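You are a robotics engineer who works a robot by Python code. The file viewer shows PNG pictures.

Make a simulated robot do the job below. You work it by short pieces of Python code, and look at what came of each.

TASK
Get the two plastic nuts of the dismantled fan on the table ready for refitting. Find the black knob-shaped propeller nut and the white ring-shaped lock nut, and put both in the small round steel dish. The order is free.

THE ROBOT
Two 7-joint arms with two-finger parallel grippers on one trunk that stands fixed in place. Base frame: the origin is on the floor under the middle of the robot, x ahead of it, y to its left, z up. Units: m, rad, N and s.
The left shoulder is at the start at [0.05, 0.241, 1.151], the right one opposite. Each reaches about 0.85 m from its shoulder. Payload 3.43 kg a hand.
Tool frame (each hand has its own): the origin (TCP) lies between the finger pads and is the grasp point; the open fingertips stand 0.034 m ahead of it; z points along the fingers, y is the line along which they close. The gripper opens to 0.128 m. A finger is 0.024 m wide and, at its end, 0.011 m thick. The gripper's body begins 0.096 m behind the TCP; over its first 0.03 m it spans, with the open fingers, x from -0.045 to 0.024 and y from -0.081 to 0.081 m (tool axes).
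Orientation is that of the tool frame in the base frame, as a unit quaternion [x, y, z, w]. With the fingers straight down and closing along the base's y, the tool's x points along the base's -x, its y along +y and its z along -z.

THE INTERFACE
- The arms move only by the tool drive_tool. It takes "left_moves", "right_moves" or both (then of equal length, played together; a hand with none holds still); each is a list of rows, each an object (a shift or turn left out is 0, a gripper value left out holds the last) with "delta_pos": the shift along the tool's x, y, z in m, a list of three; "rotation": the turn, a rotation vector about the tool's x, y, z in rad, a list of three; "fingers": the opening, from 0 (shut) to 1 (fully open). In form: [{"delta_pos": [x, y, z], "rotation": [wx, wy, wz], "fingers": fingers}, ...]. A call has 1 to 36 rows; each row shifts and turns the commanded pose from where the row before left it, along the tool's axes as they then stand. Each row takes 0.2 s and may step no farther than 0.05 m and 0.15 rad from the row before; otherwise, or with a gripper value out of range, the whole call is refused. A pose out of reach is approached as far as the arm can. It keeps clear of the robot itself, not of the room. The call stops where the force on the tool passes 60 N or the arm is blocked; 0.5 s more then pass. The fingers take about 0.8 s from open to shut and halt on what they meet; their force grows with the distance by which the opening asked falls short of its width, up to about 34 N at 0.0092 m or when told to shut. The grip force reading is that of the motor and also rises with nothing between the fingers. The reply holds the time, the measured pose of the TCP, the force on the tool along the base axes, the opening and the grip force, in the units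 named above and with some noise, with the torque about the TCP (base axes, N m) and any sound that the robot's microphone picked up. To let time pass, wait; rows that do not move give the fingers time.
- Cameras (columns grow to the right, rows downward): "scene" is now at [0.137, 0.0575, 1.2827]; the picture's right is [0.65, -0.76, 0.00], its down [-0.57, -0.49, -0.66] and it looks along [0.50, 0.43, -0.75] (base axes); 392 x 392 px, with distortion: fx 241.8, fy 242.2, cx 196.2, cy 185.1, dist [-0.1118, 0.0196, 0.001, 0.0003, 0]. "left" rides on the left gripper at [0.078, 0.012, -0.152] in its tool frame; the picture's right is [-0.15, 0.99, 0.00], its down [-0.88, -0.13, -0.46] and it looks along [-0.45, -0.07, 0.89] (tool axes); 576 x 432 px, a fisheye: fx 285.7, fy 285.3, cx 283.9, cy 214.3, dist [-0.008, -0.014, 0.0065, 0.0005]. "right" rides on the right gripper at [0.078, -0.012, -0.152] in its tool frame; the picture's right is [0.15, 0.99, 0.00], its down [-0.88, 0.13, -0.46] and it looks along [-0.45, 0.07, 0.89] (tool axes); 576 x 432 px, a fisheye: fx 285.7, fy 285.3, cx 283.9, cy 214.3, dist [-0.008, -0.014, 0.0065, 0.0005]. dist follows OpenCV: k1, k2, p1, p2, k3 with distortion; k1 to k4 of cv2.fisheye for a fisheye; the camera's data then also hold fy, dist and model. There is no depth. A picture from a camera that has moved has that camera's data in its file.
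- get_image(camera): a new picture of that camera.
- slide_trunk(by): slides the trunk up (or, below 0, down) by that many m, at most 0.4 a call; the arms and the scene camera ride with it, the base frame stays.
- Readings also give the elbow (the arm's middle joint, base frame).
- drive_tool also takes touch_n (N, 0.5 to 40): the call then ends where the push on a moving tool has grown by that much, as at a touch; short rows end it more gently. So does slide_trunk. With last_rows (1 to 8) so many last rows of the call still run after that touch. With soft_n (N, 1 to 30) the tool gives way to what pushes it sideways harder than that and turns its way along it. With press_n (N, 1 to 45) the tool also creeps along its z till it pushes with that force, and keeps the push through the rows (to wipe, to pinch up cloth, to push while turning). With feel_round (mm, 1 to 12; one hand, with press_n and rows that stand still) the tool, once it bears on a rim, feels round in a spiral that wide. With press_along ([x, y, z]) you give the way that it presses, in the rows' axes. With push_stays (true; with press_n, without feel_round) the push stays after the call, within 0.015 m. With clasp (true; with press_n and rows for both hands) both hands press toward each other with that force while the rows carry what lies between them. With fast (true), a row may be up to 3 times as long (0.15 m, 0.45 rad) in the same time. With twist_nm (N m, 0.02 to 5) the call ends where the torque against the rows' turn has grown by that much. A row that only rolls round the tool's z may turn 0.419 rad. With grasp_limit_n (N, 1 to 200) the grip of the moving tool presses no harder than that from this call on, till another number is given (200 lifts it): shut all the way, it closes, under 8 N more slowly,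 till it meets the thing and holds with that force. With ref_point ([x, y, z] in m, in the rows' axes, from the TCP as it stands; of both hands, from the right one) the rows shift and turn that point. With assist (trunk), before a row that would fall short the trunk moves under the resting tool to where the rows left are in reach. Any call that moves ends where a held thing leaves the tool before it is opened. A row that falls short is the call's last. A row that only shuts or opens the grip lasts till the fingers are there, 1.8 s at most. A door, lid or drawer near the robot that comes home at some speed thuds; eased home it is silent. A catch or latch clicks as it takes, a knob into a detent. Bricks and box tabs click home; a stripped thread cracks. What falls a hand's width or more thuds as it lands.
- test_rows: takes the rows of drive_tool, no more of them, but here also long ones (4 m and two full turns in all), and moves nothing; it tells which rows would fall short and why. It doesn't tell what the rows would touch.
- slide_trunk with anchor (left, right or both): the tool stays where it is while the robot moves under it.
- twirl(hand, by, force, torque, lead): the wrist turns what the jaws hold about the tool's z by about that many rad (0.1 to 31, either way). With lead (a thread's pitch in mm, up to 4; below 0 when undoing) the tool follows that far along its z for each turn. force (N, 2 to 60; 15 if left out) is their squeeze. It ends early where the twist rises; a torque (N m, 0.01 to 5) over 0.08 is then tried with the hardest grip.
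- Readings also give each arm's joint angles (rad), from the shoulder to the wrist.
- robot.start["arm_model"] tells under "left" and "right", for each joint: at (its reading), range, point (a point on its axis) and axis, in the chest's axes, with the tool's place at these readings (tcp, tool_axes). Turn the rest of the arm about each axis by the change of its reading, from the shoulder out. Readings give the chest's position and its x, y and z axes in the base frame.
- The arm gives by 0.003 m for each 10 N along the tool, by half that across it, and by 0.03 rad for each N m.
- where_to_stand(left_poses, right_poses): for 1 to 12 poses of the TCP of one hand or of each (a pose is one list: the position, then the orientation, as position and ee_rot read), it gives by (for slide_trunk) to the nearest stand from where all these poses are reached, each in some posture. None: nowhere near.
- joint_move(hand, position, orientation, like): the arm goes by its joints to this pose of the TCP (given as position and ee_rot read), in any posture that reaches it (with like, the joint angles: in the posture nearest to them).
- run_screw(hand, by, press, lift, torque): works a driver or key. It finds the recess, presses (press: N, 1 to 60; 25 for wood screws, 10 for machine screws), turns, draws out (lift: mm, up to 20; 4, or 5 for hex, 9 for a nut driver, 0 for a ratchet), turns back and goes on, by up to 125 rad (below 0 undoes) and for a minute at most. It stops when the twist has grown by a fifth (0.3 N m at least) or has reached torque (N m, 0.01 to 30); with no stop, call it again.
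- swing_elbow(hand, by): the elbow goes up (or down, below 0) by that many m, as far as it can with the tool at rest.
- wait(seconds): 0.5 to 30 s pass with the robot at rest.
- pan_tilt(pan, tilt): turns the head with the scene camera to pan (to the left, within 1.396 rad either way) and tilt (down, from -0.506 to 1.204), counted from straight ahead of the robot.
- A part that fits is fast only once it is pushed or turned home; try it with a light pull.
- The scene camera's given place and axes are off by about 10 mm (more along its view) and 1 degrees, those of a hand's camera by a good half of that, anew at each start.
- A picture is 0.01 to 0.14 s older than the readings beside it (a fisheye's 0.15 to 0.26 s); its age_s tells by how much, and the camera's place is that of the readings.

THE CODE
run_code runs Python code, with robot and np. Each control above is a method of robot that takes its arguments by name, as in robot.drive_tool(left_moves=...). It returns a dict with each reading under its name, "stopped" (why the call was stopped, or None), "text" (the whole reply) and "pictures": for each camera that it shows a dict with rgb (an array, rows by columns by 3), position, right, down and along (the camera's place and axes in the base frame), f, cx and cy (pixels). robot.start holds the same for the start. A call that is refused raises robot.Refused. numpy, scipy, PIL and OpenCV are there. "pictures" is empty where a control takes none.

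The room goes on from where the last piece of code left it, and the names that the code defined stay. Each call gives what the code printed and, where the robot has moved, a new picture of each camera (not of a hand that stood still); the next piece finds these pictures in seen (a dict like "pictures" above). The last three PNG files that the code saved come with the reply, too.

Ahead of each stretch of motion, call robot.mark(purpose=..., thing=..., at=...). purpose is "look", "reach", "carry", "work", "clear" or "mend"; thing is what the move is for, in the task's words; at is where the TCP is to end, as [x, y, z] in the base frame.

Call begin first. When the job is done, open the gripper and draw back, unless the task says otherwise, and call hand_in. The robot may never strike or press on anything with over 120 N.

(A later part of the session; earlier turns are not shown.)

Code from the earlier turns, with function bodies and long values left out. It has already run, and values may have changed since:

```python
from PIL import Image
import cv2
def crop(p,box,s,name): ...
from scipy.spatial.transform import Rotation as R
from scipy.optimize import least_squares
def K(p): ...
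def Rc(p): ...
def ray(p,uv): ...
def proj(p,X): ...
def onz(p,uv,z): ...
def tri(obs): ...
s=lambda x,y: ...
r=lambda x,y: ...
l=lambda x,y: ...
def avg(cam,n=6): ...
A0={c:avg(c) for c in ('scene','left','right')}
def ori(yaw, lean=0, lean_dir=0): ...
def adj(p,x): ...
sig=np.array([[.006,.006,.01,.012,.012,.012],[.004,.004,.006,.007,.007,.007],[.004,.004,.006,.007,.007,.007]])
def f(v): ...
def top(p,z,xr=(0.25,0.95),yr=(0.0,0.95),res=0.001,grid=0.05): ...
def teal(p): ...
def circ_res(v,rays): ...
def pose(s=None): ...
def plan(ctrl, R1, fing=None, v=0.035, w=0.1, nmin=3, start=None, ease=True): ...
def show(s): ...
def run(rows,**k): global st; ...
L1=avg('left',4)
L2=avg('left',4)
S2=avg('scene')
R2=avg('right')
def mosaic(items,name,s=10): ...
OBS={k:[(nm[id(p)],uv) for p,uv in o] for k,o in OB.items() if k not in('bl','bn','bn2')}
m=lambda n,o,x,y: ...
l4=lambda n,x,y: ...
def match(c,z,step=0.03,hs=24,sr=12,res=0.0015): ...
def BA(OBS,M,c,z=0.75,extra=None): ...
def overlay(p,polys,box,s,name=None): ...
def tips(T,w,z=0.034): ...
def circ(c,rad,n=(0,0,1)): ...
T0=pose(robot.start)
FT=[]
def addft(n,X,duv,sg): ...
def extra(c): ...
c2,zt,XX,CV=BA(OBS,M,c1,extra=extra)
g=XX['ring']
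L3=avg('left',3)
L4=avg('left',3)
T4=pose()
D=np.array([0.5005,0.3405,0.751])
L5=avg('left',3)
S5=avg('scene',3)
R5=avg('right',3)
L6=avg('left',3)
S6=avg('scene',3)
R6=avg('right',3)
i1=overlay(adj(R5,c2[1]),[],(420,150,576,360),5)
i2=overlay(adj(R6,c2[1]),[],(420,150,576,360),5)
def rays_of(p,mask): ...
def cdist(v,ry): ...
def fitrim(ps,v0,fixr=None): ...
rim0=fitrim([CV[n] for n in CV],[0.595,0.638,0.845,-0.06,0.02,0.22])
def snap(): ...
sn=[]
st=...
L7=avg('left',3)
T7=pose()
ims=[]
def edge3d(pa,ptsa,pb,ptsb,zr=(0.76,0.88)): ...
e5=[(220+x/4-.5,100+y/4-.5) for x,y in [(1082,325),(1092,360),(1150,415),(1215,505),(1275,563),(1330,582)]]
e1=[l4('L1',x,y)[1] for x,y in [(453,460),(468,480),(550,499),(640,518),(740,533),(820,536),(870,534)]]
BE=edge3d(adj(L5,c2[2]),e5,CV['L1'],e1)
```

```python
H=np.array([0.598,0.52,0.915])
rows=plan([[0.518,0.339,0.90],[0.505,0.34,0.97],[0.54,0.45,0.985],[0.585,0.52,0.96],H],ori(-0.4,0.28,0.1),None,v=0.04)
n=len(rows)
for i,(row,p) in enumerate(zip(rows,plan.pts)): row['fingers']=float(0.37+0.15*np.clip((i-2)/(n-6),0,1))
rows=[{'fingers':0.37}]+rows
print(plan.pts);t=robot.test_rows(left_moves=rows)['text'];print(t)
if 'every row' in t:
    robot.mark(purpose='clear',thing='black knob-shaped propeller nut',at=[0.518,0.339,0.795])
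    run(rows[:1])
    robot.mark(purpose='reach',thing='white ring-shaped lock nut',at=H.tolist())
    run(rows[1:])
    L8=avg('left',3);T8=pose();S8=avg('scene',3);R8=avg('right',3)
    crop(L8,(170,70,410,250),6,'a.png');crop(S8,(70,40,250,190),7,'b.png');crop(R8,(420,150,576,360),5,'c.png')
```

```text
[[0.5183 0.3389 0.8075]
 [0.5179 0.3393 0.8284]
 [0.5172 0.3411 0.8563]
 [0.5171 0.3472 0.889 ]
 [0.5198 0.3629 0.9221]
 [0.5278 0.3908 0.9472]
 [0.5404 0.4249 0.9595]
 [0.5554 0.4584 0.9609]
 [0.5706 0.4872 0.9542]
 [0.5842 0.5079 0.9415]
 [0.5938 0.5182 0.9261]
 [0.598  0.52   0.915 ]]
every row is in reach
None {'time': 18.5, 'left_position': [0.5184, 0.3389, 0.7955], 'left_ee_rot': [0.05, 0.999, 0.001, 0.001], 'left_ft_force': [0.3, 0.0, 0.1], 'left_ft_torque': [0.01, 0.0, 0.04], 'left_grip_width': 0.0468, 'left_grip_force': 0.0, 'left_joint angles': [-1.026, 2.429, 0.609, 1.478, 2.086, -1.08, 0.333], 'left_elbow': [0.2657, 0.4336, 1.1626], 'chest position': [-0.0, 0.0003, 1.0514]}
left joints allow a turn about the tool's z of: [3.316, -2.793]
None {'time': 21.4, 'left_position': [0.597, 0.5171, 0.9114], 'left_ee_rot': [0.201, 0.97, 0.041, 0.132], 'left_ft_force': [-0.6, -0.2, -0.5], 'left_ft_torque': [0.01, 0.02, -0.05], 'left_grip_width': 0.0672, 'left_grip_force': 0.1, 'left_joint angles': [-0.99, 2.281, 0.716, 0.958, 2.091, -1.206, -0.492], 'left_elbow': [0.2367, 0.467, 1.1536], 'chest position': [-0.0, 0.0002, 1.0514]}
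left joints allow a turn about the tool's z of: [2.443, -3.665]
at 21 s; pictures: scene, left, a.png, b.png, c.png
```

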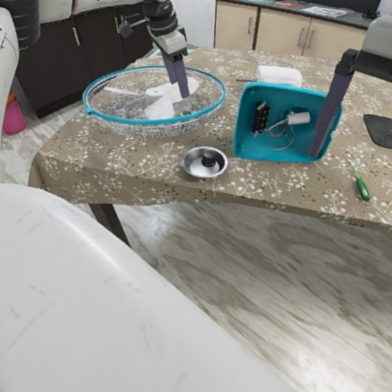

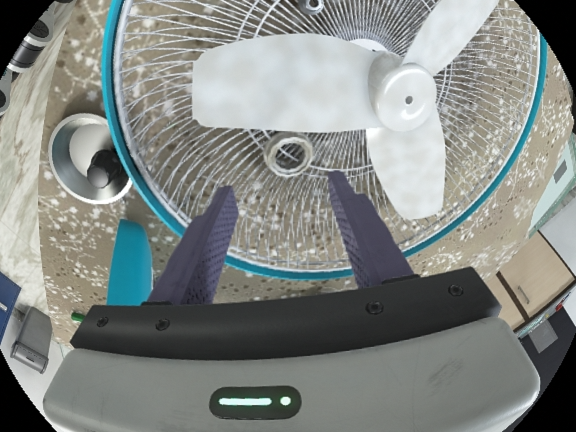

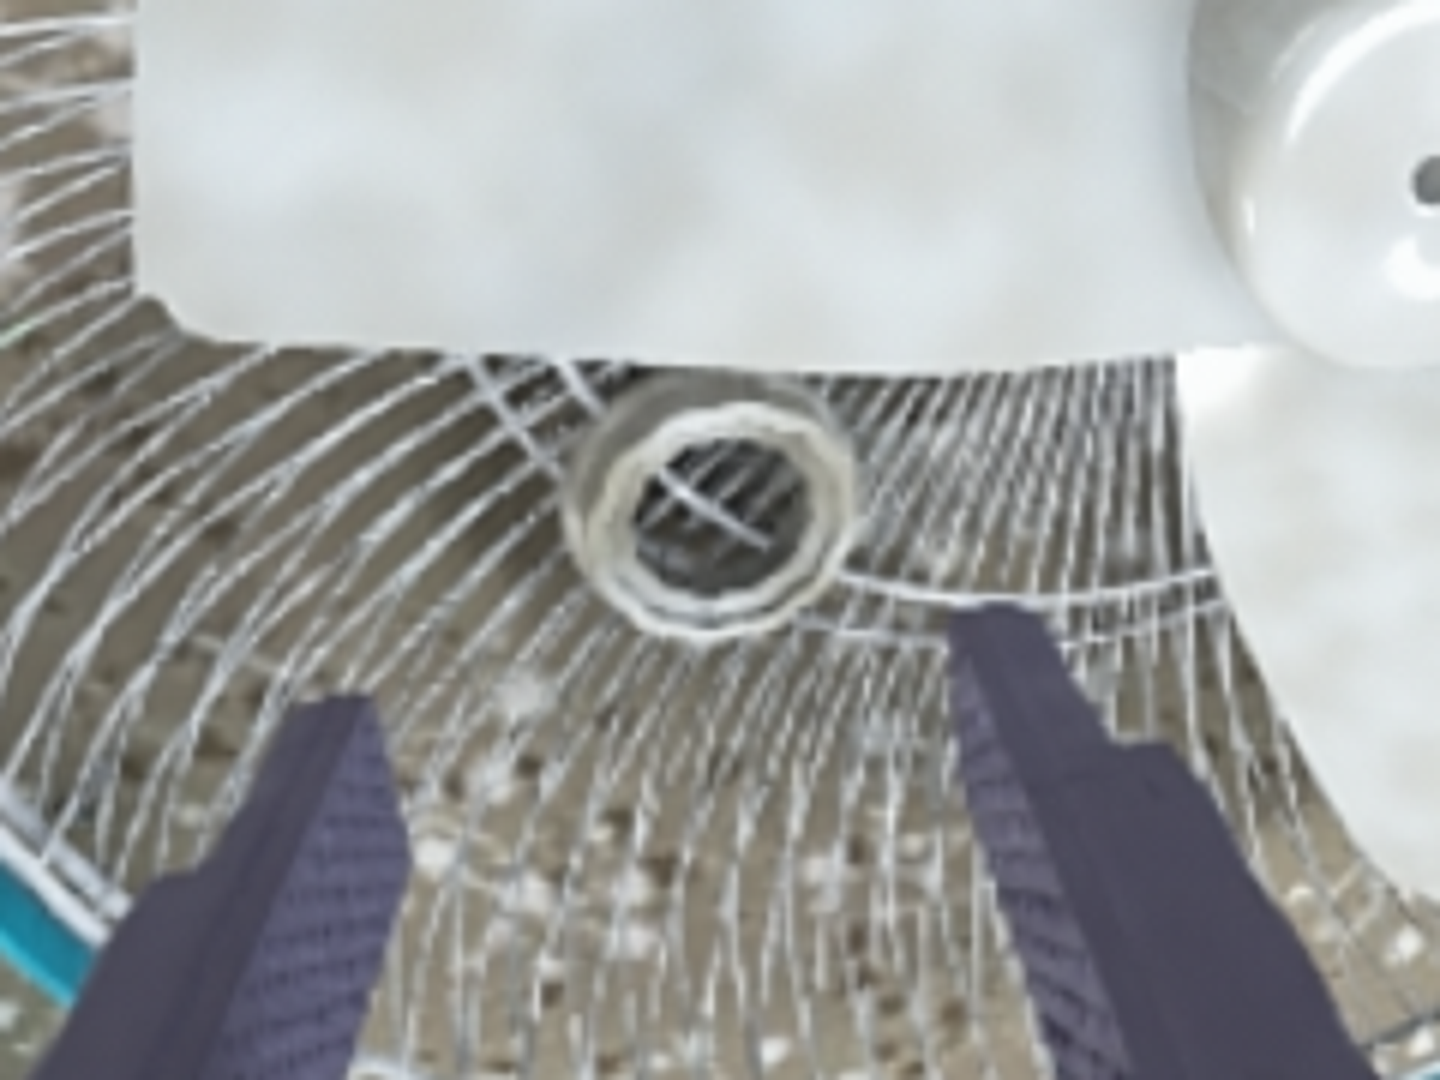

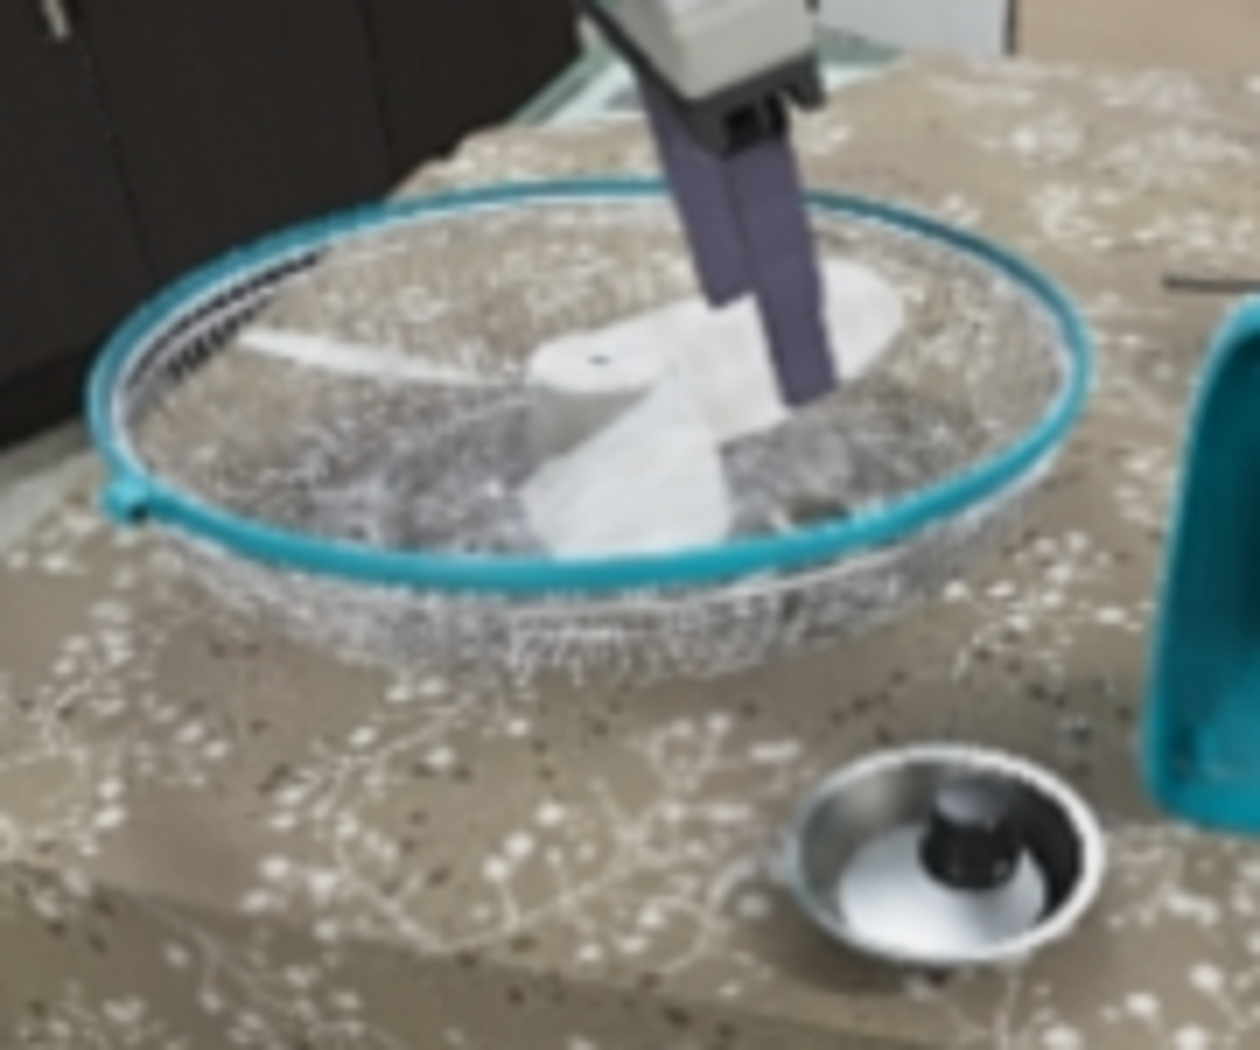

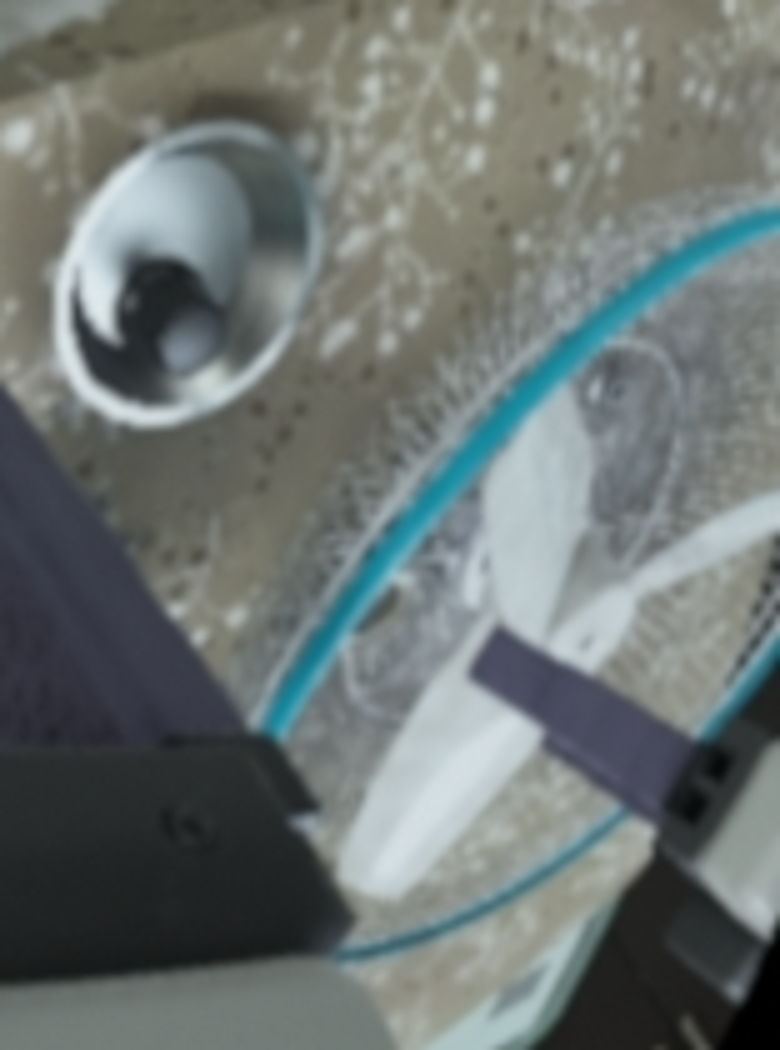

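```python
P7,P8=adj(L7,c2[2]),adj(L8,c2[2])
a8=lambda pts:[(P8,(170+x/6-.5,70+y/6-.5)) for x,y in pts]
a7=lambda pts:[(P7,(465+(x-700)/10-.5,234+y/10-.5)) for x,y in pts]
inn=a8([(632,520),(808,505),(725,435),(710,592),(655,465),(787,455),(785,560),(645,570)])+a7([(1105,245),(1135,290),(1125,350),(1080,430),(1010,485),(940,505),(895,470),(900,410),(960,325),(1040,260)])
out=a8([(585,530),(850,520),(730,403),(705,642),(625,450),(820,440),(815,595),(610,600)])+a7([(1130,200),(1185,210),(1208,280),(1190,350),(1120,450),(1040,520),(960,552),(865,420),(920,330),(1000,255),(1070,215)])
fl=a8([(562,490),(590,425),(640,380),(815,385),(855,460)])+a7([(1080,95),(1140,115),(1175,180),(980,135),(880,210),(805,295)])
RY=[np.array([np.r_[ray(p,uv)] for p,uv in o]) for o in (inn,out,fl)]
def fr(v):
    n=np.array([v[3],v[4],1]);n=n/np.linalg.norm(n)
    return np.r_[circ_res(np.r_[v[:3]-n*v[9],v[3:5],v[5]],RY[0]),circ_res(np.r_[v[:5],v[6]],RY[1]),circ_res(np.r_[v[:3]-n*v[8],v[3:5],v[7]],RY[2])]
so=least_squares(fr,[0.64,0.53,0.78,0,0.1,0.016,0.024,0.026,0.016,0.002]);RG=so.x;print('ring',RG,np.std(so.fun))
print('rim',fitrim([adj(S8,c2[0]),adj(R8,c2[1]),P8],[0.606,0.64,0.847,0.07,0.04,0.2226],0.2226))
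e7=[(400+x/4-.5,40+y/4-.5) for x,y in [(497,680),(515,730),(550,790),(603,850),(650,880)]]
e8=[uv for _,uv in a8([(135,290),(200,338),(400,350),(620,360),(900,372),(1175,352),(1290,345)])]
BE=edge3d(P7,e7,P8,e8);print(BE)
FE=edge3d(P7,[(400+x/4-.5,40+y/4-.5) for x,y in [(605,860),(560,990),(520,1100),(497,1200)]],P8,[uv for _,uv in a8([(1175,352),(1190,500),(1240,650),(1320,800),(1400,905)])]);print(FE)
nn=np.array([RG[3],RG[4],1]);nn/=np.linalg.norm(nn)
pl=[circ(RG[:3]-nn*RG[9],RG[5],nn),circ(RG[:3],RG[6],nn),circ(RG[:3]-nn*RG[8],RG[7],nn)]
overlay(P8,pl+tips(T8,0.0672),(170,70,410,250),6,'a.png');overlay(P7,pl,(440,180,576,350),6,'b.png')
overlay(P8,[circ(D,0.039),circ(D+[0,0,0.021],0.06)],(30,90,170,230),6,'c.png')
print(T8[1].inv().apply(L8['position']-T8[0]))
```

```text
ring [ 0.6418  0.5275  0.7801  0.0504 -0.0046  0.0164  0.0239  0.0275  0.0114
  0.0021] 0.0005557737141907394
rim [0.613  0.6387 0.843  0.0646 0.0213 0.2226]
[[0.535  0.4911 0.8315 1.8464]
 [0.5423 0.4932 0.836  0.0844]
 [0.559  0.5084 0.835  0.0873]
 [0.5844 0.5378 0.8315 0.1657]
 [0.5944 0.5541 0.8365 0.1476]]
[[0.6494 0.6159 0.781  6.5942]
 [0.6869 0.6029 0.7895 0.2411]
 [0.7304 0.6003 0.7935 0.2402]
 [0.7793 0.6064 0.8005 0.1194]]
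[ 0.0788  0.0115 -0.1523]
at 21 s; pictures: a.png, b.png, c.png
```

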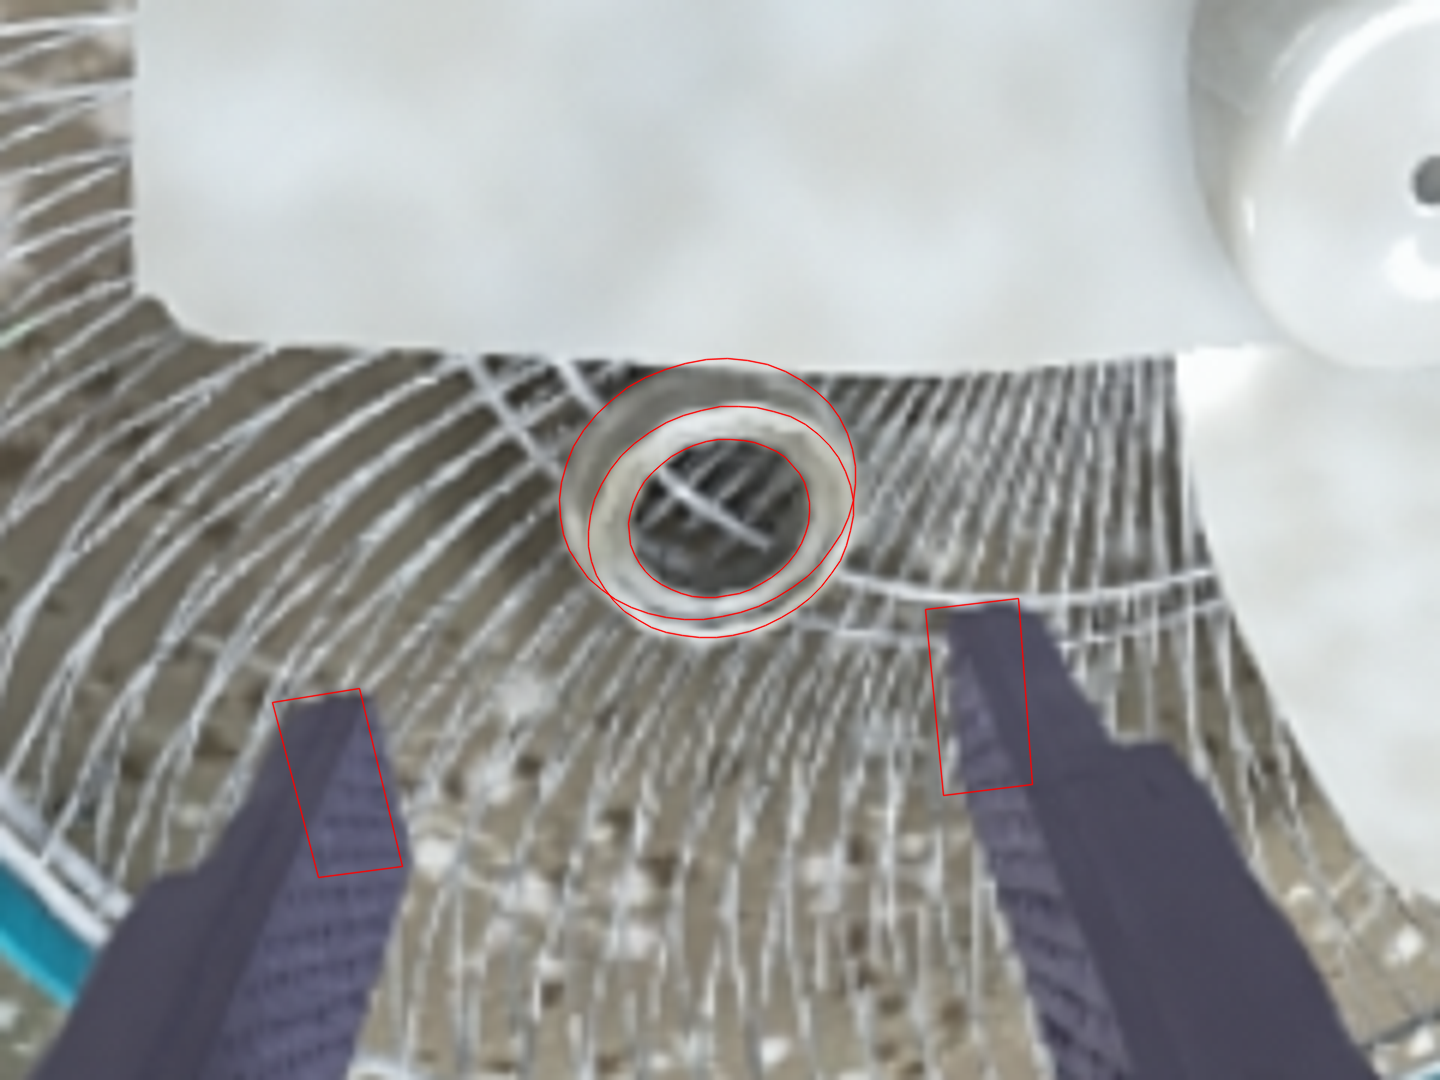

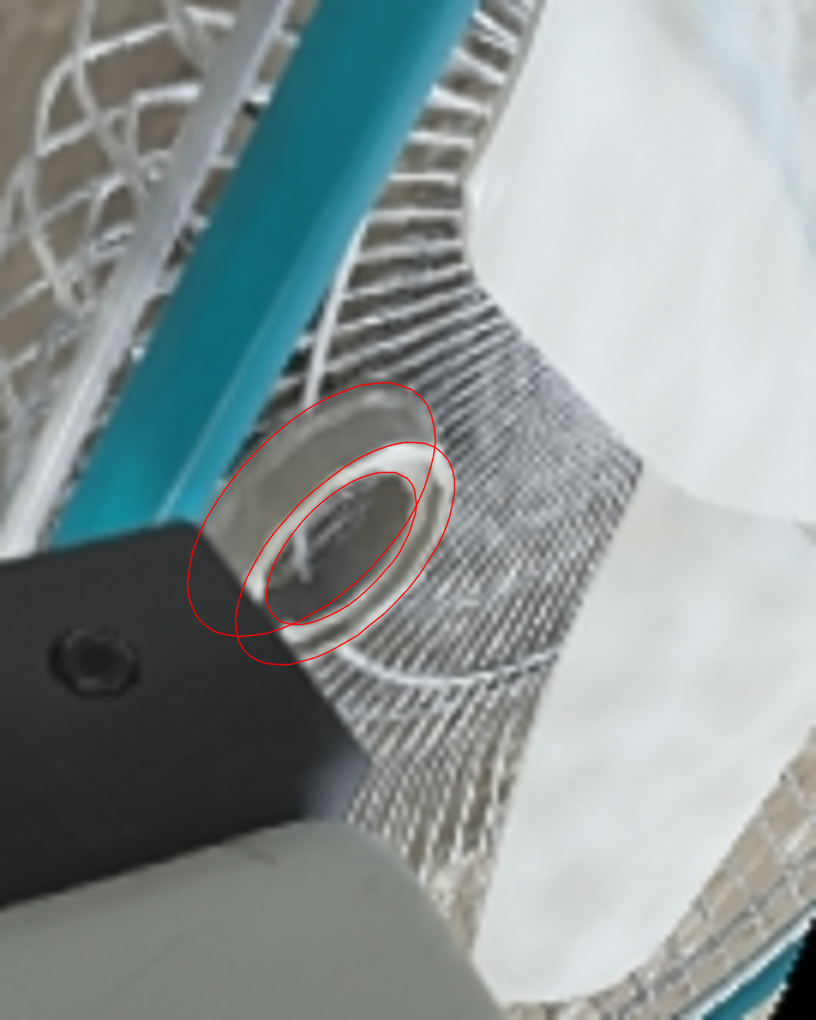

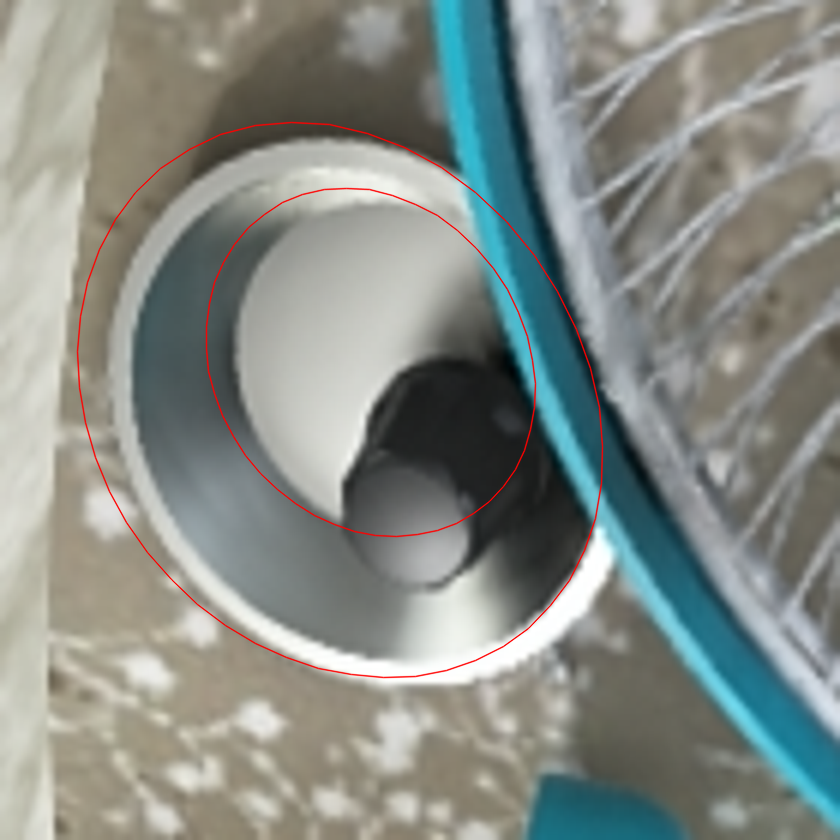

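```python
V={'S0':(A0['scene'],0),'S2':(S2,0),'R0':(A0['right'],1),'R2':(R2,1),'L0':(A0['left'],2),'L1':(L1,2),'L2':(L2,2),'L3':(L3,2),'L5':(L5,2),'L7':(L7,2),'L8':(L8,2)}
M=match(c2,0.749);print(len(M),{n:sum(any(a==n for a,_ in o) for o in M.values()) for n in V})
import inspect
def BA2(OBS,M,c,z):
    names=list(OBS);keys=list(M);vn=list(V);nv=len(vn)
    X0=[tri([(adj(V[n][0],c[V[n][1]]),uv) for n,uv in OBS[k]])[0] for k in names]
    per={n:([],[]) for n in V}
    for i,o in enumerate(list(OBS.values())+list(M.values())):
        for n,uv in o: per[n][0].append(i);per[n][1].append(uv)
    es=np.array([[.002]*3+[.004]*3 if n[0]=='L' else [.0007]*3+[.001]*3 for n in vn])
    def unpack(v):
        c=v[:18].reshape(3,6);z=v[18];e=v[19:19+6*nv].reshape(nv,6);k=19+6*nv
        X=v[k:k+3*len(names)].reshape(-1,3);Y=v[k+3*len(names):].reshape(-1,2)
        return c,z,e,np.vstack([X,np.c_[Y,np.full(len(Y),z)]])
    def f(v):
        c,z,e,X=unpack(v);res=[(c/sig).ravel(),(e/es).ravel()]
        for j,n in enumerate(vn):
            if per[n][0]:
                d=((proj(adj(V[n][0],c[V[n][1]]+e[j]),X[per[n][0]])-np.array(per[n][1]))/0.3).ravel()
                res.append(np.sign(d)*np.sqrt(2*(np.sqrt(1+d*d)-1)))
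        res.append(((proj(adj(PT,c[2]),FX)-FU)/0.8).ravel())
        res+= [(proj(adj(V[n][0],c[0]),X)[0]-uv)/1.5 for n,X,uv,sg in FT if n[0]=='S']
        return np.concatenate(res)
    so=least_squares(f,np.r_[c.ravel(),z,np.zeros(6*nv),np.ravel(X0),np.ravel(keys)],x_scale=0.01,max_nfev=20)
    c,z,e,X=unpack(so.x);print(c,z,so.cost,len(so.fun));print(dict(zip(vn,e)))
    return c,z,dict(zip(names,X)),{n:adj(V[n][0],c[V[n][1]]+e[j]) for j,n in enumerate(vn)}
PT=dict(A0['left']);PT['position']=np.array([0.078,0.012,-0.152])
for k_ in ('right','down','along'): PT[k_]=np.mean([T[1].inv().apply(p[k_]) for T,p in ((T0,A0['left']),(T7,L7),(T4,L4),(T8,L8))],0)
FX=np.array([[0,-.0336,.034],[0,.0336,.034]]);FU=np.array([uv for _,uv in a8([(392,778),(957,698)])])
print(proj(adj(PT,c2[2]),FX),FU)
c3,zt,XX3,CV3=BA2({k:v for k,v in OBS.items() if 'dish' not in k and k!='bn2'},M,c2,0.749);print(XX3)
RY=[np.array([np.r_[ray(CV3['L8'] if p is P8 else CV3['L7'],uv)] for p,uv in o]) for o in (inn,out,fl)]
so=least_squares(fr,RG);RG3=so.x;print('ring',RG3,np.std(so.fun))
def toread(X):
    q=adj(L8,c3[2]);return (np.array(X)-CV3['L8']['position'])@Rc(CV3['L8'])@Rc(q).T+q['position']
print('ring as the arm reads',toread(RG3[:3]))
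BE=edge3d(CV3['L7'],e7,CV3['L8'],e8);print(BE,toread(BE[:,:3]))
i1=overlay(CV3['S2'],[],(170,135,240,190),9);i2=overlay(adj(S8,c3[0]),[],(170,135,240,190),9)
Image.fromarray(np.hstack([i1,i2])).save('a.png')
```

```text
69 {'S0': 59, 'S2': 61, 'R0': 43, 'R2': 33, 'L0': 45, 'L1': 24, 'L2': 10, 'L3': 21, 'L5': 18, 'L7': 12, 'L8': 20}
[[232.3111 198.6005]
 [324.7616 185.9135]] [[234.8333 199.1667]
 [329.     185.8333]]
[[ 0.0077 -0.0024 -0.0176  0.0137 -0.0051 -0.0042]
 [-0.0008 -0.     -0.0037 -0.0082 -0.008   0.0032]
 [ 0.0018  0.0002 -0.0003 -0.0027 -0.0022 -0.0014]] 0.7485777933003999 91.15418297183501 832
{'S0': array([ 0.0001,  0.0001,  0.0002, -0.0002,  0.0001, -0.0002]), 'S2': array([ 0.0001,  0.    , -0.0001,  0.0001,  0.    ,  0.0002]), 'R0': array([ 0.0009,  0.0001,  0.0002, -0.0006,  0.0004, -0.001 ]), 'R2': array([-0.0009, -0.0001, -0.0002,  0.0005, -0.0006,  0.001 ]), 'L0': array([ 0.0001, -0.0003,  0.001 ,  0.    , -0.0001, -0.0008]), 'L1': array([ 0.001 ,  0.0012, -0.0003,  0.0007,  0.0002, -0.0007]), 'L2': array([ 0.0017,  0.0007, -0.0004,  0.0026,  0.    ,  0.0017]), 'L3': array([-0.001 , -0.0001, -0.0005,  0.0001, -0.0035,  0.0029]), 'L5': array([-0.0006, -0.001 , -0.    , -0.0035,  0.0026, -0.0004]), 'L7': array([ 0.0016, -0.0004,  0.0006, -0.0005,  0.0023, -0.0015]), 'L8': array([-0.0009, -0.0003, -0.0021, -0.0001, -0.0011, -0.0024])}
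{'ring': array([0.637 , 0.527 , 0.7823]), 'knob': array([0.477 , 0.6083, 0.786 ]), 'hub': array([0.6152, 0.6557, 0.824 ]), 'clip': array([0.3658, 0.6576, 0.8289]), 'steel': array([0.5108, 0.6255, 0.7607])}
ring [ 0.6382  0.5251  0.782   0.0488 -0.0034  0.0162  0.0237  0.0272  0.0113
  0.002 ] 0.0005413986030787334
ring as the arm reads [0.6403 0.5257 0.7808]
[[0.5323 0.4881 0.8325 1.5747]
 [0.5397 0.4907 0.8365 0.1229]
 [0.5563 0.506  0.8355 0.2569]
 [0.5809 0.5348 0.8325 0.1753]
 [0.5907 0.5508 0.8375 0.084 ]] [[0.5343 0.4887 0.8312]
 [0.5418 0.4913 0.8352]
 [0.5583 0.5066 0.8342]
 [0.583  0.5353 0.8313]
 [0.5927 0.5513 0.8363]]
at 21 s; pictures: a.png
```

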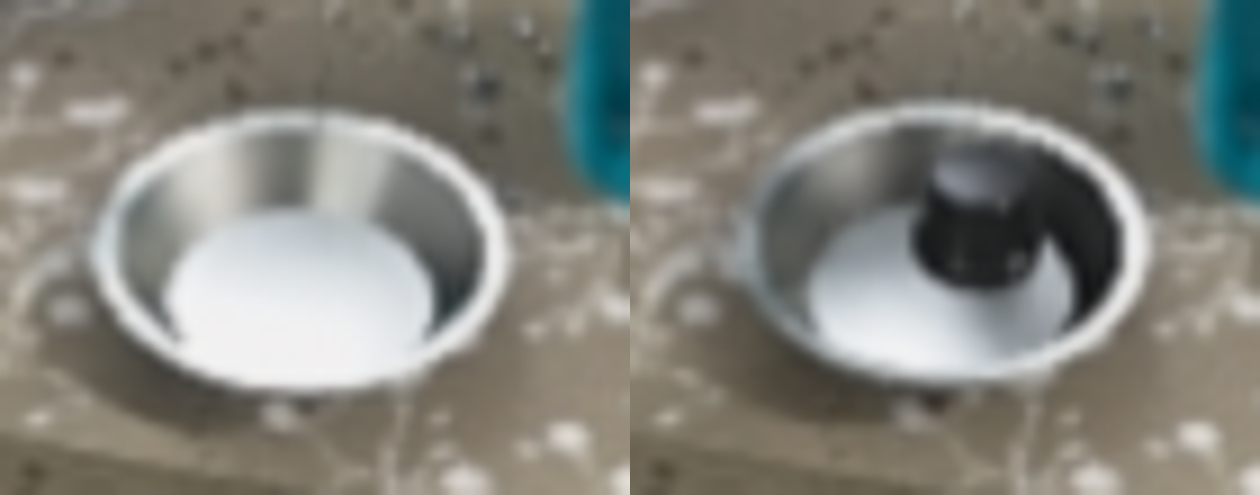

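```python
RC=toread(RG3[:3]);nn=np.array([0.05,0.0,1]);nn/=np.linalg.norm(nn)
Q8=adj(L8,c3[2])
eb=np.array([onz(Q8,uv,z) for uv,z in zip(e8,[.832,.835,.835,.833,.828,.826,.826])])
ef=np.array([onz(Q8,uv,z) for (_,uv),z in zip(a8([(1175,352),(1190,500),(1240,650),(1320,800)]),[.787,.79,.793,.798])])
dens=lambda P:np.vstack([np.linspace(a,b,15) for a,b in zip(P[:-1],P[1:])])
EB,EF=dens(eb),dens(ef);print(eb,ef)
def clear(p,Rr_,w,E):
    X=Rr_.inv().apply(E-p);X[:,1]=abs(X[:,1]);d=[]
    for lo,hi in (([-.012,w/2,0.0],[.012,w/2+.014,.034]),([-.015,w/2,-.096],[.015,w/2+.022,0.005])):
        d.append(np.linalg.norm(np.maximum(0,np.maximum(np.array(lo)-X,X-np.array(hi))),axis=1).min())
    return min(d)
def gori(yaw,pitch,roll): return R.from_euler('z',yaw)*R.from_euler('x',roll)*R.from_euler('y',-pitch)*R.from_quat([0,1,0,0])
def gpos(Rg,depth=0.009): return RC-nn*depth-Rg.apply([0,0,.034])
sh=np.array([0.05,0.2414,1.0514])
for yaw in (-0.2,-0.4,-0.55,-0.7):
  for roll in (0,0.06):
    for pitch in (0.15,0.2,0.25,0.3,0.35):
        Rg=gori(yaw,pitch,roll);p=gpos(Rg);w=np.linalg.norm(p-Rg.apply([0,0,.236])-sh)
        if w>0.612: continue
        t=robot.test_rows(left_moves=plan([p+[-0.01,0,0.06],p],Rg))['text']
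        print(yaw,roll,pitch,'wrist %.3f near %.3f far %.3f tilt %.3f'%(w,clear(p,Rg,0.067,EB),clear(p,Rg,0.067,EF),Rg.apply([0,1,0])@nn),t[:130].replace('\n',' '))
```

```text
[[0.5354 0.4885 0.832 ]
 [0.5451 0.4919 0.835 ]
 [0.562  0.5113 0.835 ]
 [0.5807 0.5333 0.833 ]
 [0.6065 0.5643 0.828 ]
 [0.6273 0.6019 0.826 ]
 [0.6361 0.6191 0.826 ]] [[0.6519 0.61   0.787 ]
 [0.6793 0.6009 0.79  ]
 [0.7144 0.5976 0.793 ]
 [0.7575 0.6004 0.798 ]]
-0.2 0 0.25 wrist 0.603 near 0.003 far 0.032 tilt 0.010 left hand would fall short: row 4, 5 (row 4: joint 1, 2, 5 at its end (1 is at the shoulder); short by 0.025 m and 0.052 rad; anot
-0.2 0 0.3 wrist 0.594 near 0.000 far 0.032 tilt 0.010 left hand would fall short: row 4, 5 (row 4: joint 1, 5 at its end (1 is at the shoulder); short by 0.014 m and 0.035 rad; another
-0.2 0 0.35 wrist 0.584 near 0.000 far 0.032 tilt 0.010 left hand would fall short: row 5 (row 5: joint 1, 5 at its end (1 is at the shoulder); short by 0.016 m and 0.035 rad; another po
-0.2 0.06 0.2 wrist 0.603 near 0.007 far 0.034 tilt 0.070 left hand would fall short: row 4, 5 (row 4: joint 1, 2 at its end (1 is at the shoulder); short by 0.025 m and 0.052 rad; another
-0.2 0.06 0.25 wrist 0.593 near 0.005 far 0.035 tilt 0.070 left hand would fall short: row 4, 5 (row 4: joint 1, 2, 5 at its end (1 is at the shoulder); short by 0.01 m and 0.017 rad; anoth
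-0.2 0.06 0.3 wrist 0.583 near 0.002 far 0.035 tilt 0.070 left hand would fall short: row 5 (row 5: joint 1, 2, 5 at its end (1 is at the shoulder); short by 0.014 m and 0.017 rad; another
-0.2 0.06 0.35 wrist 0.574 near 0.000 far 0.035 tilt 0.070 every row is in reach
-0.4 0 0.3 wrist 0.605 near 0.009 far 0.028 tilt 0.019 left hand would fall short: row 4, 5 (row 4: joint 1, 5 at its end (1 is at the shoulder); short by 0.027 m and 0.035 rad; another
-0.4 0 0.35 wrist 0.598 near 0.006 far 0.028 tilt 0.019 left hand would fall short: row 4, 5 (row 4: joint 1, 5 at its end (1 is at the shoulder); short by 0.019 m and 0.035 rad; another
-0.4 0.06 0.2 wrist 0.608 near 0.016 far 0.032 tilt 0.079 left hand would fall short: row 4, 5 (row 4: joint 1, 2, 5 at its end (1 is at the shoulder); short by 0.028 m and 0.017 rad; anot
-0.4 0.06 0.25 wrist 0.600 near 0.014 far 0.031 tilt 0.079 left hand would fall short: row 4, 5 (row 4: joint 1, 2, 5 at its end (1 is at the shoulder); short by 0.019 m and 0.017 rad; anot
-0.4 0.06 0.3 wrist 0.593 near 0.010 far 0.031 tilt 0.079 left hand would fall short: row 4, 5 (row 4: joint 1, 5 at its end (1 is at the shoulder); short by 0.01 m and 0.017 rad; another 
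-0.4 0.06 0.35 wrist 0.586 near 0.007 far 0.030 tilt 0.079 left hand would fall short: row 5 (row 5: joint 1, 5 at its end (1 is at the shoulder); short by 0.016 m and 0.017 rad; another po
-0.55 0 0.35 wrist 0.610 near 0.012 far 0.025 tilt 0.026 left hand would fall short: row 3, 4, 5 (row 3: joint 1, 5 at its end (1 is at the shoulder); short by 0.004 m and 0.0 rad; anothe
-0.55 0.06 0.25 wrist 0.608 near 0.019 far 0.029 tilt 0.086 left hand would fall short: row 4, 5 (row 4: joint 1, 2, 5 at its end (1 is at the shoulder); short by 0.027 m and 0.035 rad; anot
-0.55 0.06 0.3 wrist 0.602 near 0.016 far 0.028 tilt 0.086 left hand would fall short: row 4, 5 (row 4: joint 1, 5 at its end (1 is at the shoulder); short by 0.023 m and 0.035 rad; another
-0.55 0.06 0.35 wrist 0.597 near 0.013 far 0.028 tilt 0.086 left hand would fall short: row 4, 5 (row 4: joint 1, 5 at its end (1 is at the shoulder); short by 0.016 m and 0.035 rad; another
-0.7 0.06 0.3 wrist 0.612 near 0.013 far 0.027 tilt 0.092 left hand would fall short: row 3, 4, 5 (row 3: joint 1, 5 at its end (1 is at the shoulder); short by 0.005 m and 0.017 rad; no c
-0.7 0.06 0.35 wrist 0.609 near 0.009 far 0.026 tilt 0.092 left hand would fall short: row 4, 5 (row 4: joint 1, 5 at its end (1 is at the shoulder); short by 0.027 m and 0.087 rad; another
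at 21 s; pictures: scene
```

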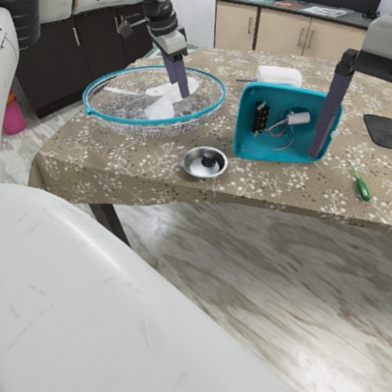

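```python
AM=robot.start['arm_model']['left']
def fk(q):
    Rm=np.eye(3);t=np.zeros(3)
    for i in range(7):
        Ri=R.from_rotvec(np.array(AM['axis'][i])*(q[i]-AM['at'][i])).as_matrix();pi=np.array(AM['point'][i])
        t=t+Rm@(pi-Ri@pi);Rm=Rm@Ri
        if i==2: el=Rm@np.array(AM['point'][3])+t
        if i==4: wr=Rm@np.array(AM['point'][5])+t
    return Rm@np.array(AM['tcp'])+t,Rm@np.array(AM['tool_axes']).T,el,wr
q=np.array(st['left_joint angles']);print(fk(q)[0]+st['chest position'])
for e in (0.04,0.1,0.2,0.3,0.4,0.5,0.6,0.7,0.8):
    q2=q.copy();q2[3]=e;print(e,np.linalg.norm(fk(q2)[3]-[0.05,0.2412,0]))
for a in ((-0.4,0.3,0.06),(-0.4,0.25,0.06),(-0.45,0.27,0.1),(-0.45,0.22,0.12),(-0.4,0.33,0.03)):
    Rg=gori(*a);p=gpos(Rg)
    print(a,p,np.linalg.norm(p-Rg.apply([0,0,.236])-sh),clear(p,Rg,0.067,EB));print(robot.test_rows(left_moves=plan([p+[-0.01,0,0.06],p],Rg,v=0.02))['text']);print(robot.where_to_stand(left_poses=[[*p,*Rg.as_quat()]])['text'])
    for dz in (0.03,0.05,0.07,0.09):
        print('  trunk',-dz,robot.test_rows(left_moves=plan([p+[0,0,dz]],Rg,v=0.02))['text'])
```

```text
[0.5971 0.5174 0.9121]
0.04 0.6106964218178512
0.1 0.6112556704215192
0.2 0.6109655213439794
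0.3 0.6091485450284144
0.4 0.6058092869958425
0.5 0.6009561011664136
0.6 0.5946011291691007
0.7 0.5867602702850848
0.8 0.5774531421172998
(-0.4, 0.3, 0.06) [0.6298 0.5278 0.8042] 0.5929168080954824 0.010459981833637905
left hand would fall short: row 6, 7 (row 6: joint 1, 5 at its end (1 is at the shoulder); short by 0.009 m and 0.0 rad; another posture of the arm reaches the last pose; with assist the robot looks for a place from which the rows are in reach)
by: None
  trunk -0.03 left hand would fall short: row 6 (row 6: joint 1, 5 at its end (1 is at the shoulder); short by 0.009 m and 0.017 rad; another posture of the arm reaches the last pose; with assist the robot looks for a place from which the rows are in reach)
  trunk -0.05 every row is in reach
  trunk -0.07 every row is in reach
  trunk -0.09 every row is in reach
(-0.4, 0.25, 0.06) [0.6313 0.5271 0.8047] 0.6004394133311125 0.01350794317766543
left hand would fall short: row 6, 7 (row 6: joint 1, 2, 5 at its end (1 is at the shoulder); short by 0.018 m and 0.017 rad; another posture of the arm reaches the last pose; with assist the robot looks for a place from which the rows are in reach)
by: None
  trunk -0.03 left hand would fall short: row 5, 6 (row 5: joint 1, 2, 5 at its end (1 is at the shoulder); short by 0.009 m and 0.017 rad; another posture of the arm reaches the last pose; with assist the robot looks for a place from which the rows are in reach)
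  trunk -0.05 left hand would fall short: row 5 (row 5: joint 1, 2, 5 at its end (1 is at the shoulder); short by 0.01 m and 0.017 rad; another posture of the arm reaches the last pose; with assist the robot looks for a place from which the rows are in reach)
  trunk -0.07 left hand would fall short: row 4 (row 4: joint 1, 2, 5 at its end (1 is at the shoulder); short by 0.006 m and 0.017 rad; another posture of the arm reaches the last pose; with assist the robot looks for a place from which the rows are in reach)
  trunk -0.09 left hand would fall short: row 3 (row 3: joint 1 at its end (1 is at the shoulder); short by 0.007 m and 0.017 rad; another posture of the arm reaches the last pose; with assist the robot looks for a place from which the rows are in reach)
(-0.45, 0.27, 0.1) [0.6302 0.5267 0.8044] 0.5913213769876429 0.015343614312998275
left hand would fall short: row 6, 7 (row 6: joint 1, 2, 5 at its end (1 is at the shoulder); short by 0.006 m and 0.0 rad; another posture of the arm reaches the last pose; with assist the robot looks for a place from which the rows are in reach)
by: None
  trunk -0.03 left hand would fall short: row 6 (row 6: joint 1, 2, 5 at its end (1 is at the shoulder); short by 0.007 m and 0.0 rad; another posture of the arm reaches the last pose; with assist the robot looks for a place from which the rows are in reach)
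  trunk -0.05 every row is in reach
  trunk -0.07 every row is in reach
  trunk -0.09 every row is in reach
(-0.45, 0.22, 0.12) [0.6314 0.5253 0.8047] 0.5942478433967443 0.01857939809369278
left hand would fall short: row 6, 7 (row 6: joint 1, 2, 5 at its end (1 is at the shoulder); short by 0.009 m and 0.0 rad; another posture of the arm reaches the last pose; with assist the robot looks for a place from which the rows are in reach)
by: None
  trunk -0.03 left hand would fall short: row 6 (row 6: joint 1, 2, 5 at its end (1 is at the shoulder); short by 0.009 m and 0.017 rad; another posture of the arm reaches the last pose; with assist the robot looks for a place from which the rows are in reach)
  trunk -0.05 left hand would fall short: row 5 (row 5: joint 1, 2, 5 at its end (1 is at the shoulder); short by 0.004 m and 0.0 rad; another posture of the arm reaches the last pose; with assist the robot looks for a place from which the rows are in reach)
  trunk -0.07 every row is in reach
  trunk -0.09 every row is in reach
(-0.4, 0.33, 0.03) [0.6293 0.5291 0.804 ] 0.5947844457301631 0.008025608593518595
left hand would fall short: row 6, 7 (row 6: joint 1, 5 at its end (1 is at the shoulder); short by 0.01 m and 0.017 rad; another posture of the arm reaches the last pose; with assist the robot looks for a place from which the rows are in reach)
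by: None
  trunk -0.03 left hand would fall short: row 5, 6 (row 5: joint 1, 5 at its end (1 is at the shoulder); short by 0.004 m and 0.0 rad; another posture of the arm reaches the last pose; with assist the robot looks for a place from which the rows are in reach)
  trunk -0.05 left hand would fall short: row 5 (row 5: joint 1, 5 at its end (1 is at the shoulder); short by 0.005 m and 0.017 rad; another posture of the arm reaches the last pose; with assist the robot looks for a place from which the rows are in reach)
  trunk -0.07 every row is in reach
  trunk -0.09 every row is in reach
at 21 s; pictures: scene
```

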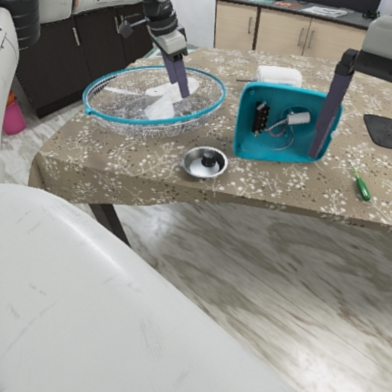

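```python
Rg=gori(-0.4,0.305,0.06);G=gpos(Rg,0.007);print(G)
for dz in (0.055,0.06,0.085): print(robot.test_rows(left_moves=plan([G+[0,0,dz]],Rg,v=0.02))['text'])
print([round(clear(G+[0,0,dz],Rg,0.067,EB),4) for dz in (0,0.02,0.04,0.06)])
robot.mark(purpose='reach',thing='white ring-shaped lock nut',at=G.tolist())
run(plan([G+[0,0,0.082]],Rg,v=0.016))
if np.linalg.norm(pose()[0]-G-[0,0,0.082])<0.006:
    st=robot.slide_trunk(by=-0.06);show(st)
L9=avg('left',3);T9=pose();Q9=adj(L9,c3[2])
pl=[circ(RC-nn*.002,.0162,nn),circ(RC,.0237,nn),circ(RC-nn*.0113,.0272,nn)]
overlay(Q9,pl+tips(T9,st['left_grip_width'])+tips((G,Rg),st['left_grip_width']),(170,70,410,250),6,'a.png')
print(T9[1].inv().apply(L9['position']-T9[0]))
```

```text
[0.6298 0.5278 0.8062]
every row is in reach
every row is in reach
every row is in reach
[np.float64(0.0108), np.float64(0.0168), np.float64(0.0238), np.float64(0.0321)]
None {'time': 22.6, 'left_position': [0.6302, 0.5292, 0.8884], 'left_ee_rot': [0.198, 0.968, -0.001, 0.155], 'left_ft_force': [-0.2, 0.9, -0.4], 'left_ft_torque': [0.0, 0.03, 0.01], 'left_grip_width': 0.0672, 'left_grip_force': 0.0, 'left_joint angles': [-1.162, 2.463, 0.469, 0.56, 2.623, -1.197, -0.801], 'left_elbow': [0.2832, 0.4275, 1.1321], 'chest position': [-0.0001, 0.0007, 1.0521]}
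left joints allow a turn about the tool's z of: [2.094, -3.84]
None {'time': 23.9, 'left_position': [0.6319, 0.5291, 0.8311], 'left_ee_rot': [0.198, 0.968, -0.001, 0.155], 'left_ft_force': [-0.6, -0.4, 0.4], 'left_ft_torque': [0.0, -0.03, 0.01], 'left_grip_width': 0.0672, 'left_grip_force': 0.0, 'left_joint angles': [-1.161, 2.464, 0.466, 0.56, 2.623, -1.197, -0.801], 'left_elbow': [0.2863, 0.4278, 1.0733], 'chest position': [0.0005, -0.001, 0.9922]}
[ 0.0788  0.0122 -0.1519]
at 24 s; pictures: scene, right, left, a.png
```

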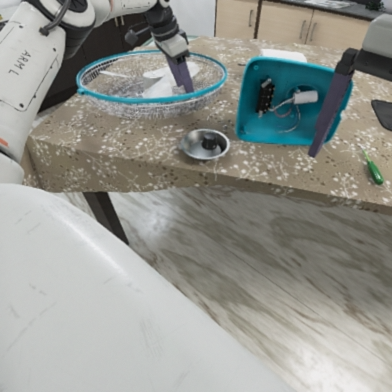

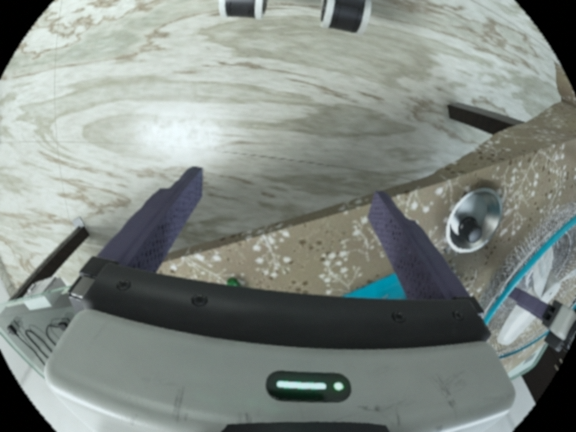

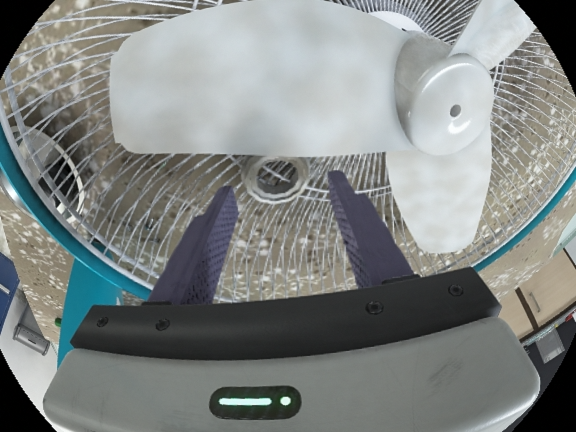

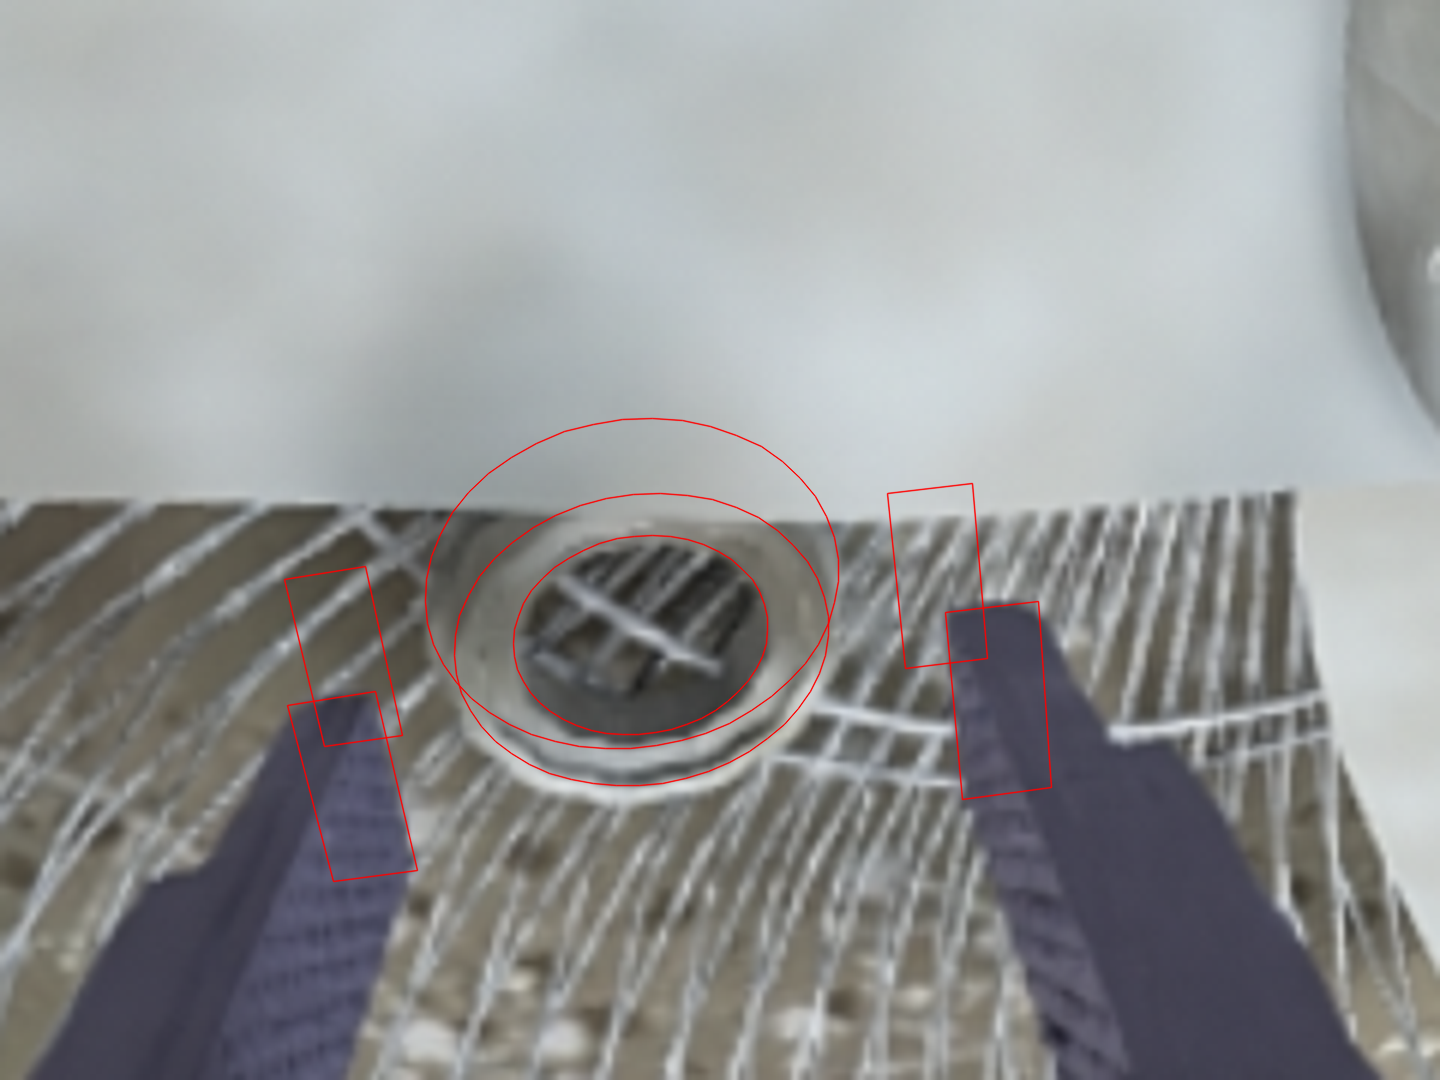

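```python
G2=G+[0.001,-0.0005,0]
rows=plan([G2],pose()[1],nmin=6,ease=False)
t=robot.test_rows(left_moves=rows)['text'];print(t)
if 'every row' in t:
    run(rows,touch_n=2.0)
    L10=avg('left',3);T10=pose()
    overlay(adj(L10,c3[2]),pl+tips(T10,st['left_grip_width']),(170,100,410,280),6,'a.png')
    print(T10[1].inv().apply(L10['position']-T10[0]))
```

```text
every row is in reach
None {'time': 25.6, 'left_position': [0.6288, 0.5278, 0.8047], 'left_ee_rot': [0.199, 0.968, -0.001, 0.155], 'left_ft_force': [-0.3, 0.3, 0.2], 'left_ft_torque': [-0.01, 0.0, -0.02], 'left_grip_width': 0.0672, 'left_grip_force': 0.1, 'left_joint angles': [-1.164, 2.461, 0.393, 0.627, 2.688, -1.115, -0.81], 'left_elbow': [0.2834, 0.4319, 1.0707], 'chest position': [0.0004, -0.001, 0.9922]}
left joints allow a turn about the tool's z of: [2.094, -3.84]
[ 0.0776  0.0122 -0.1534]
at 26 s; pictures: scene, left, a.png
```

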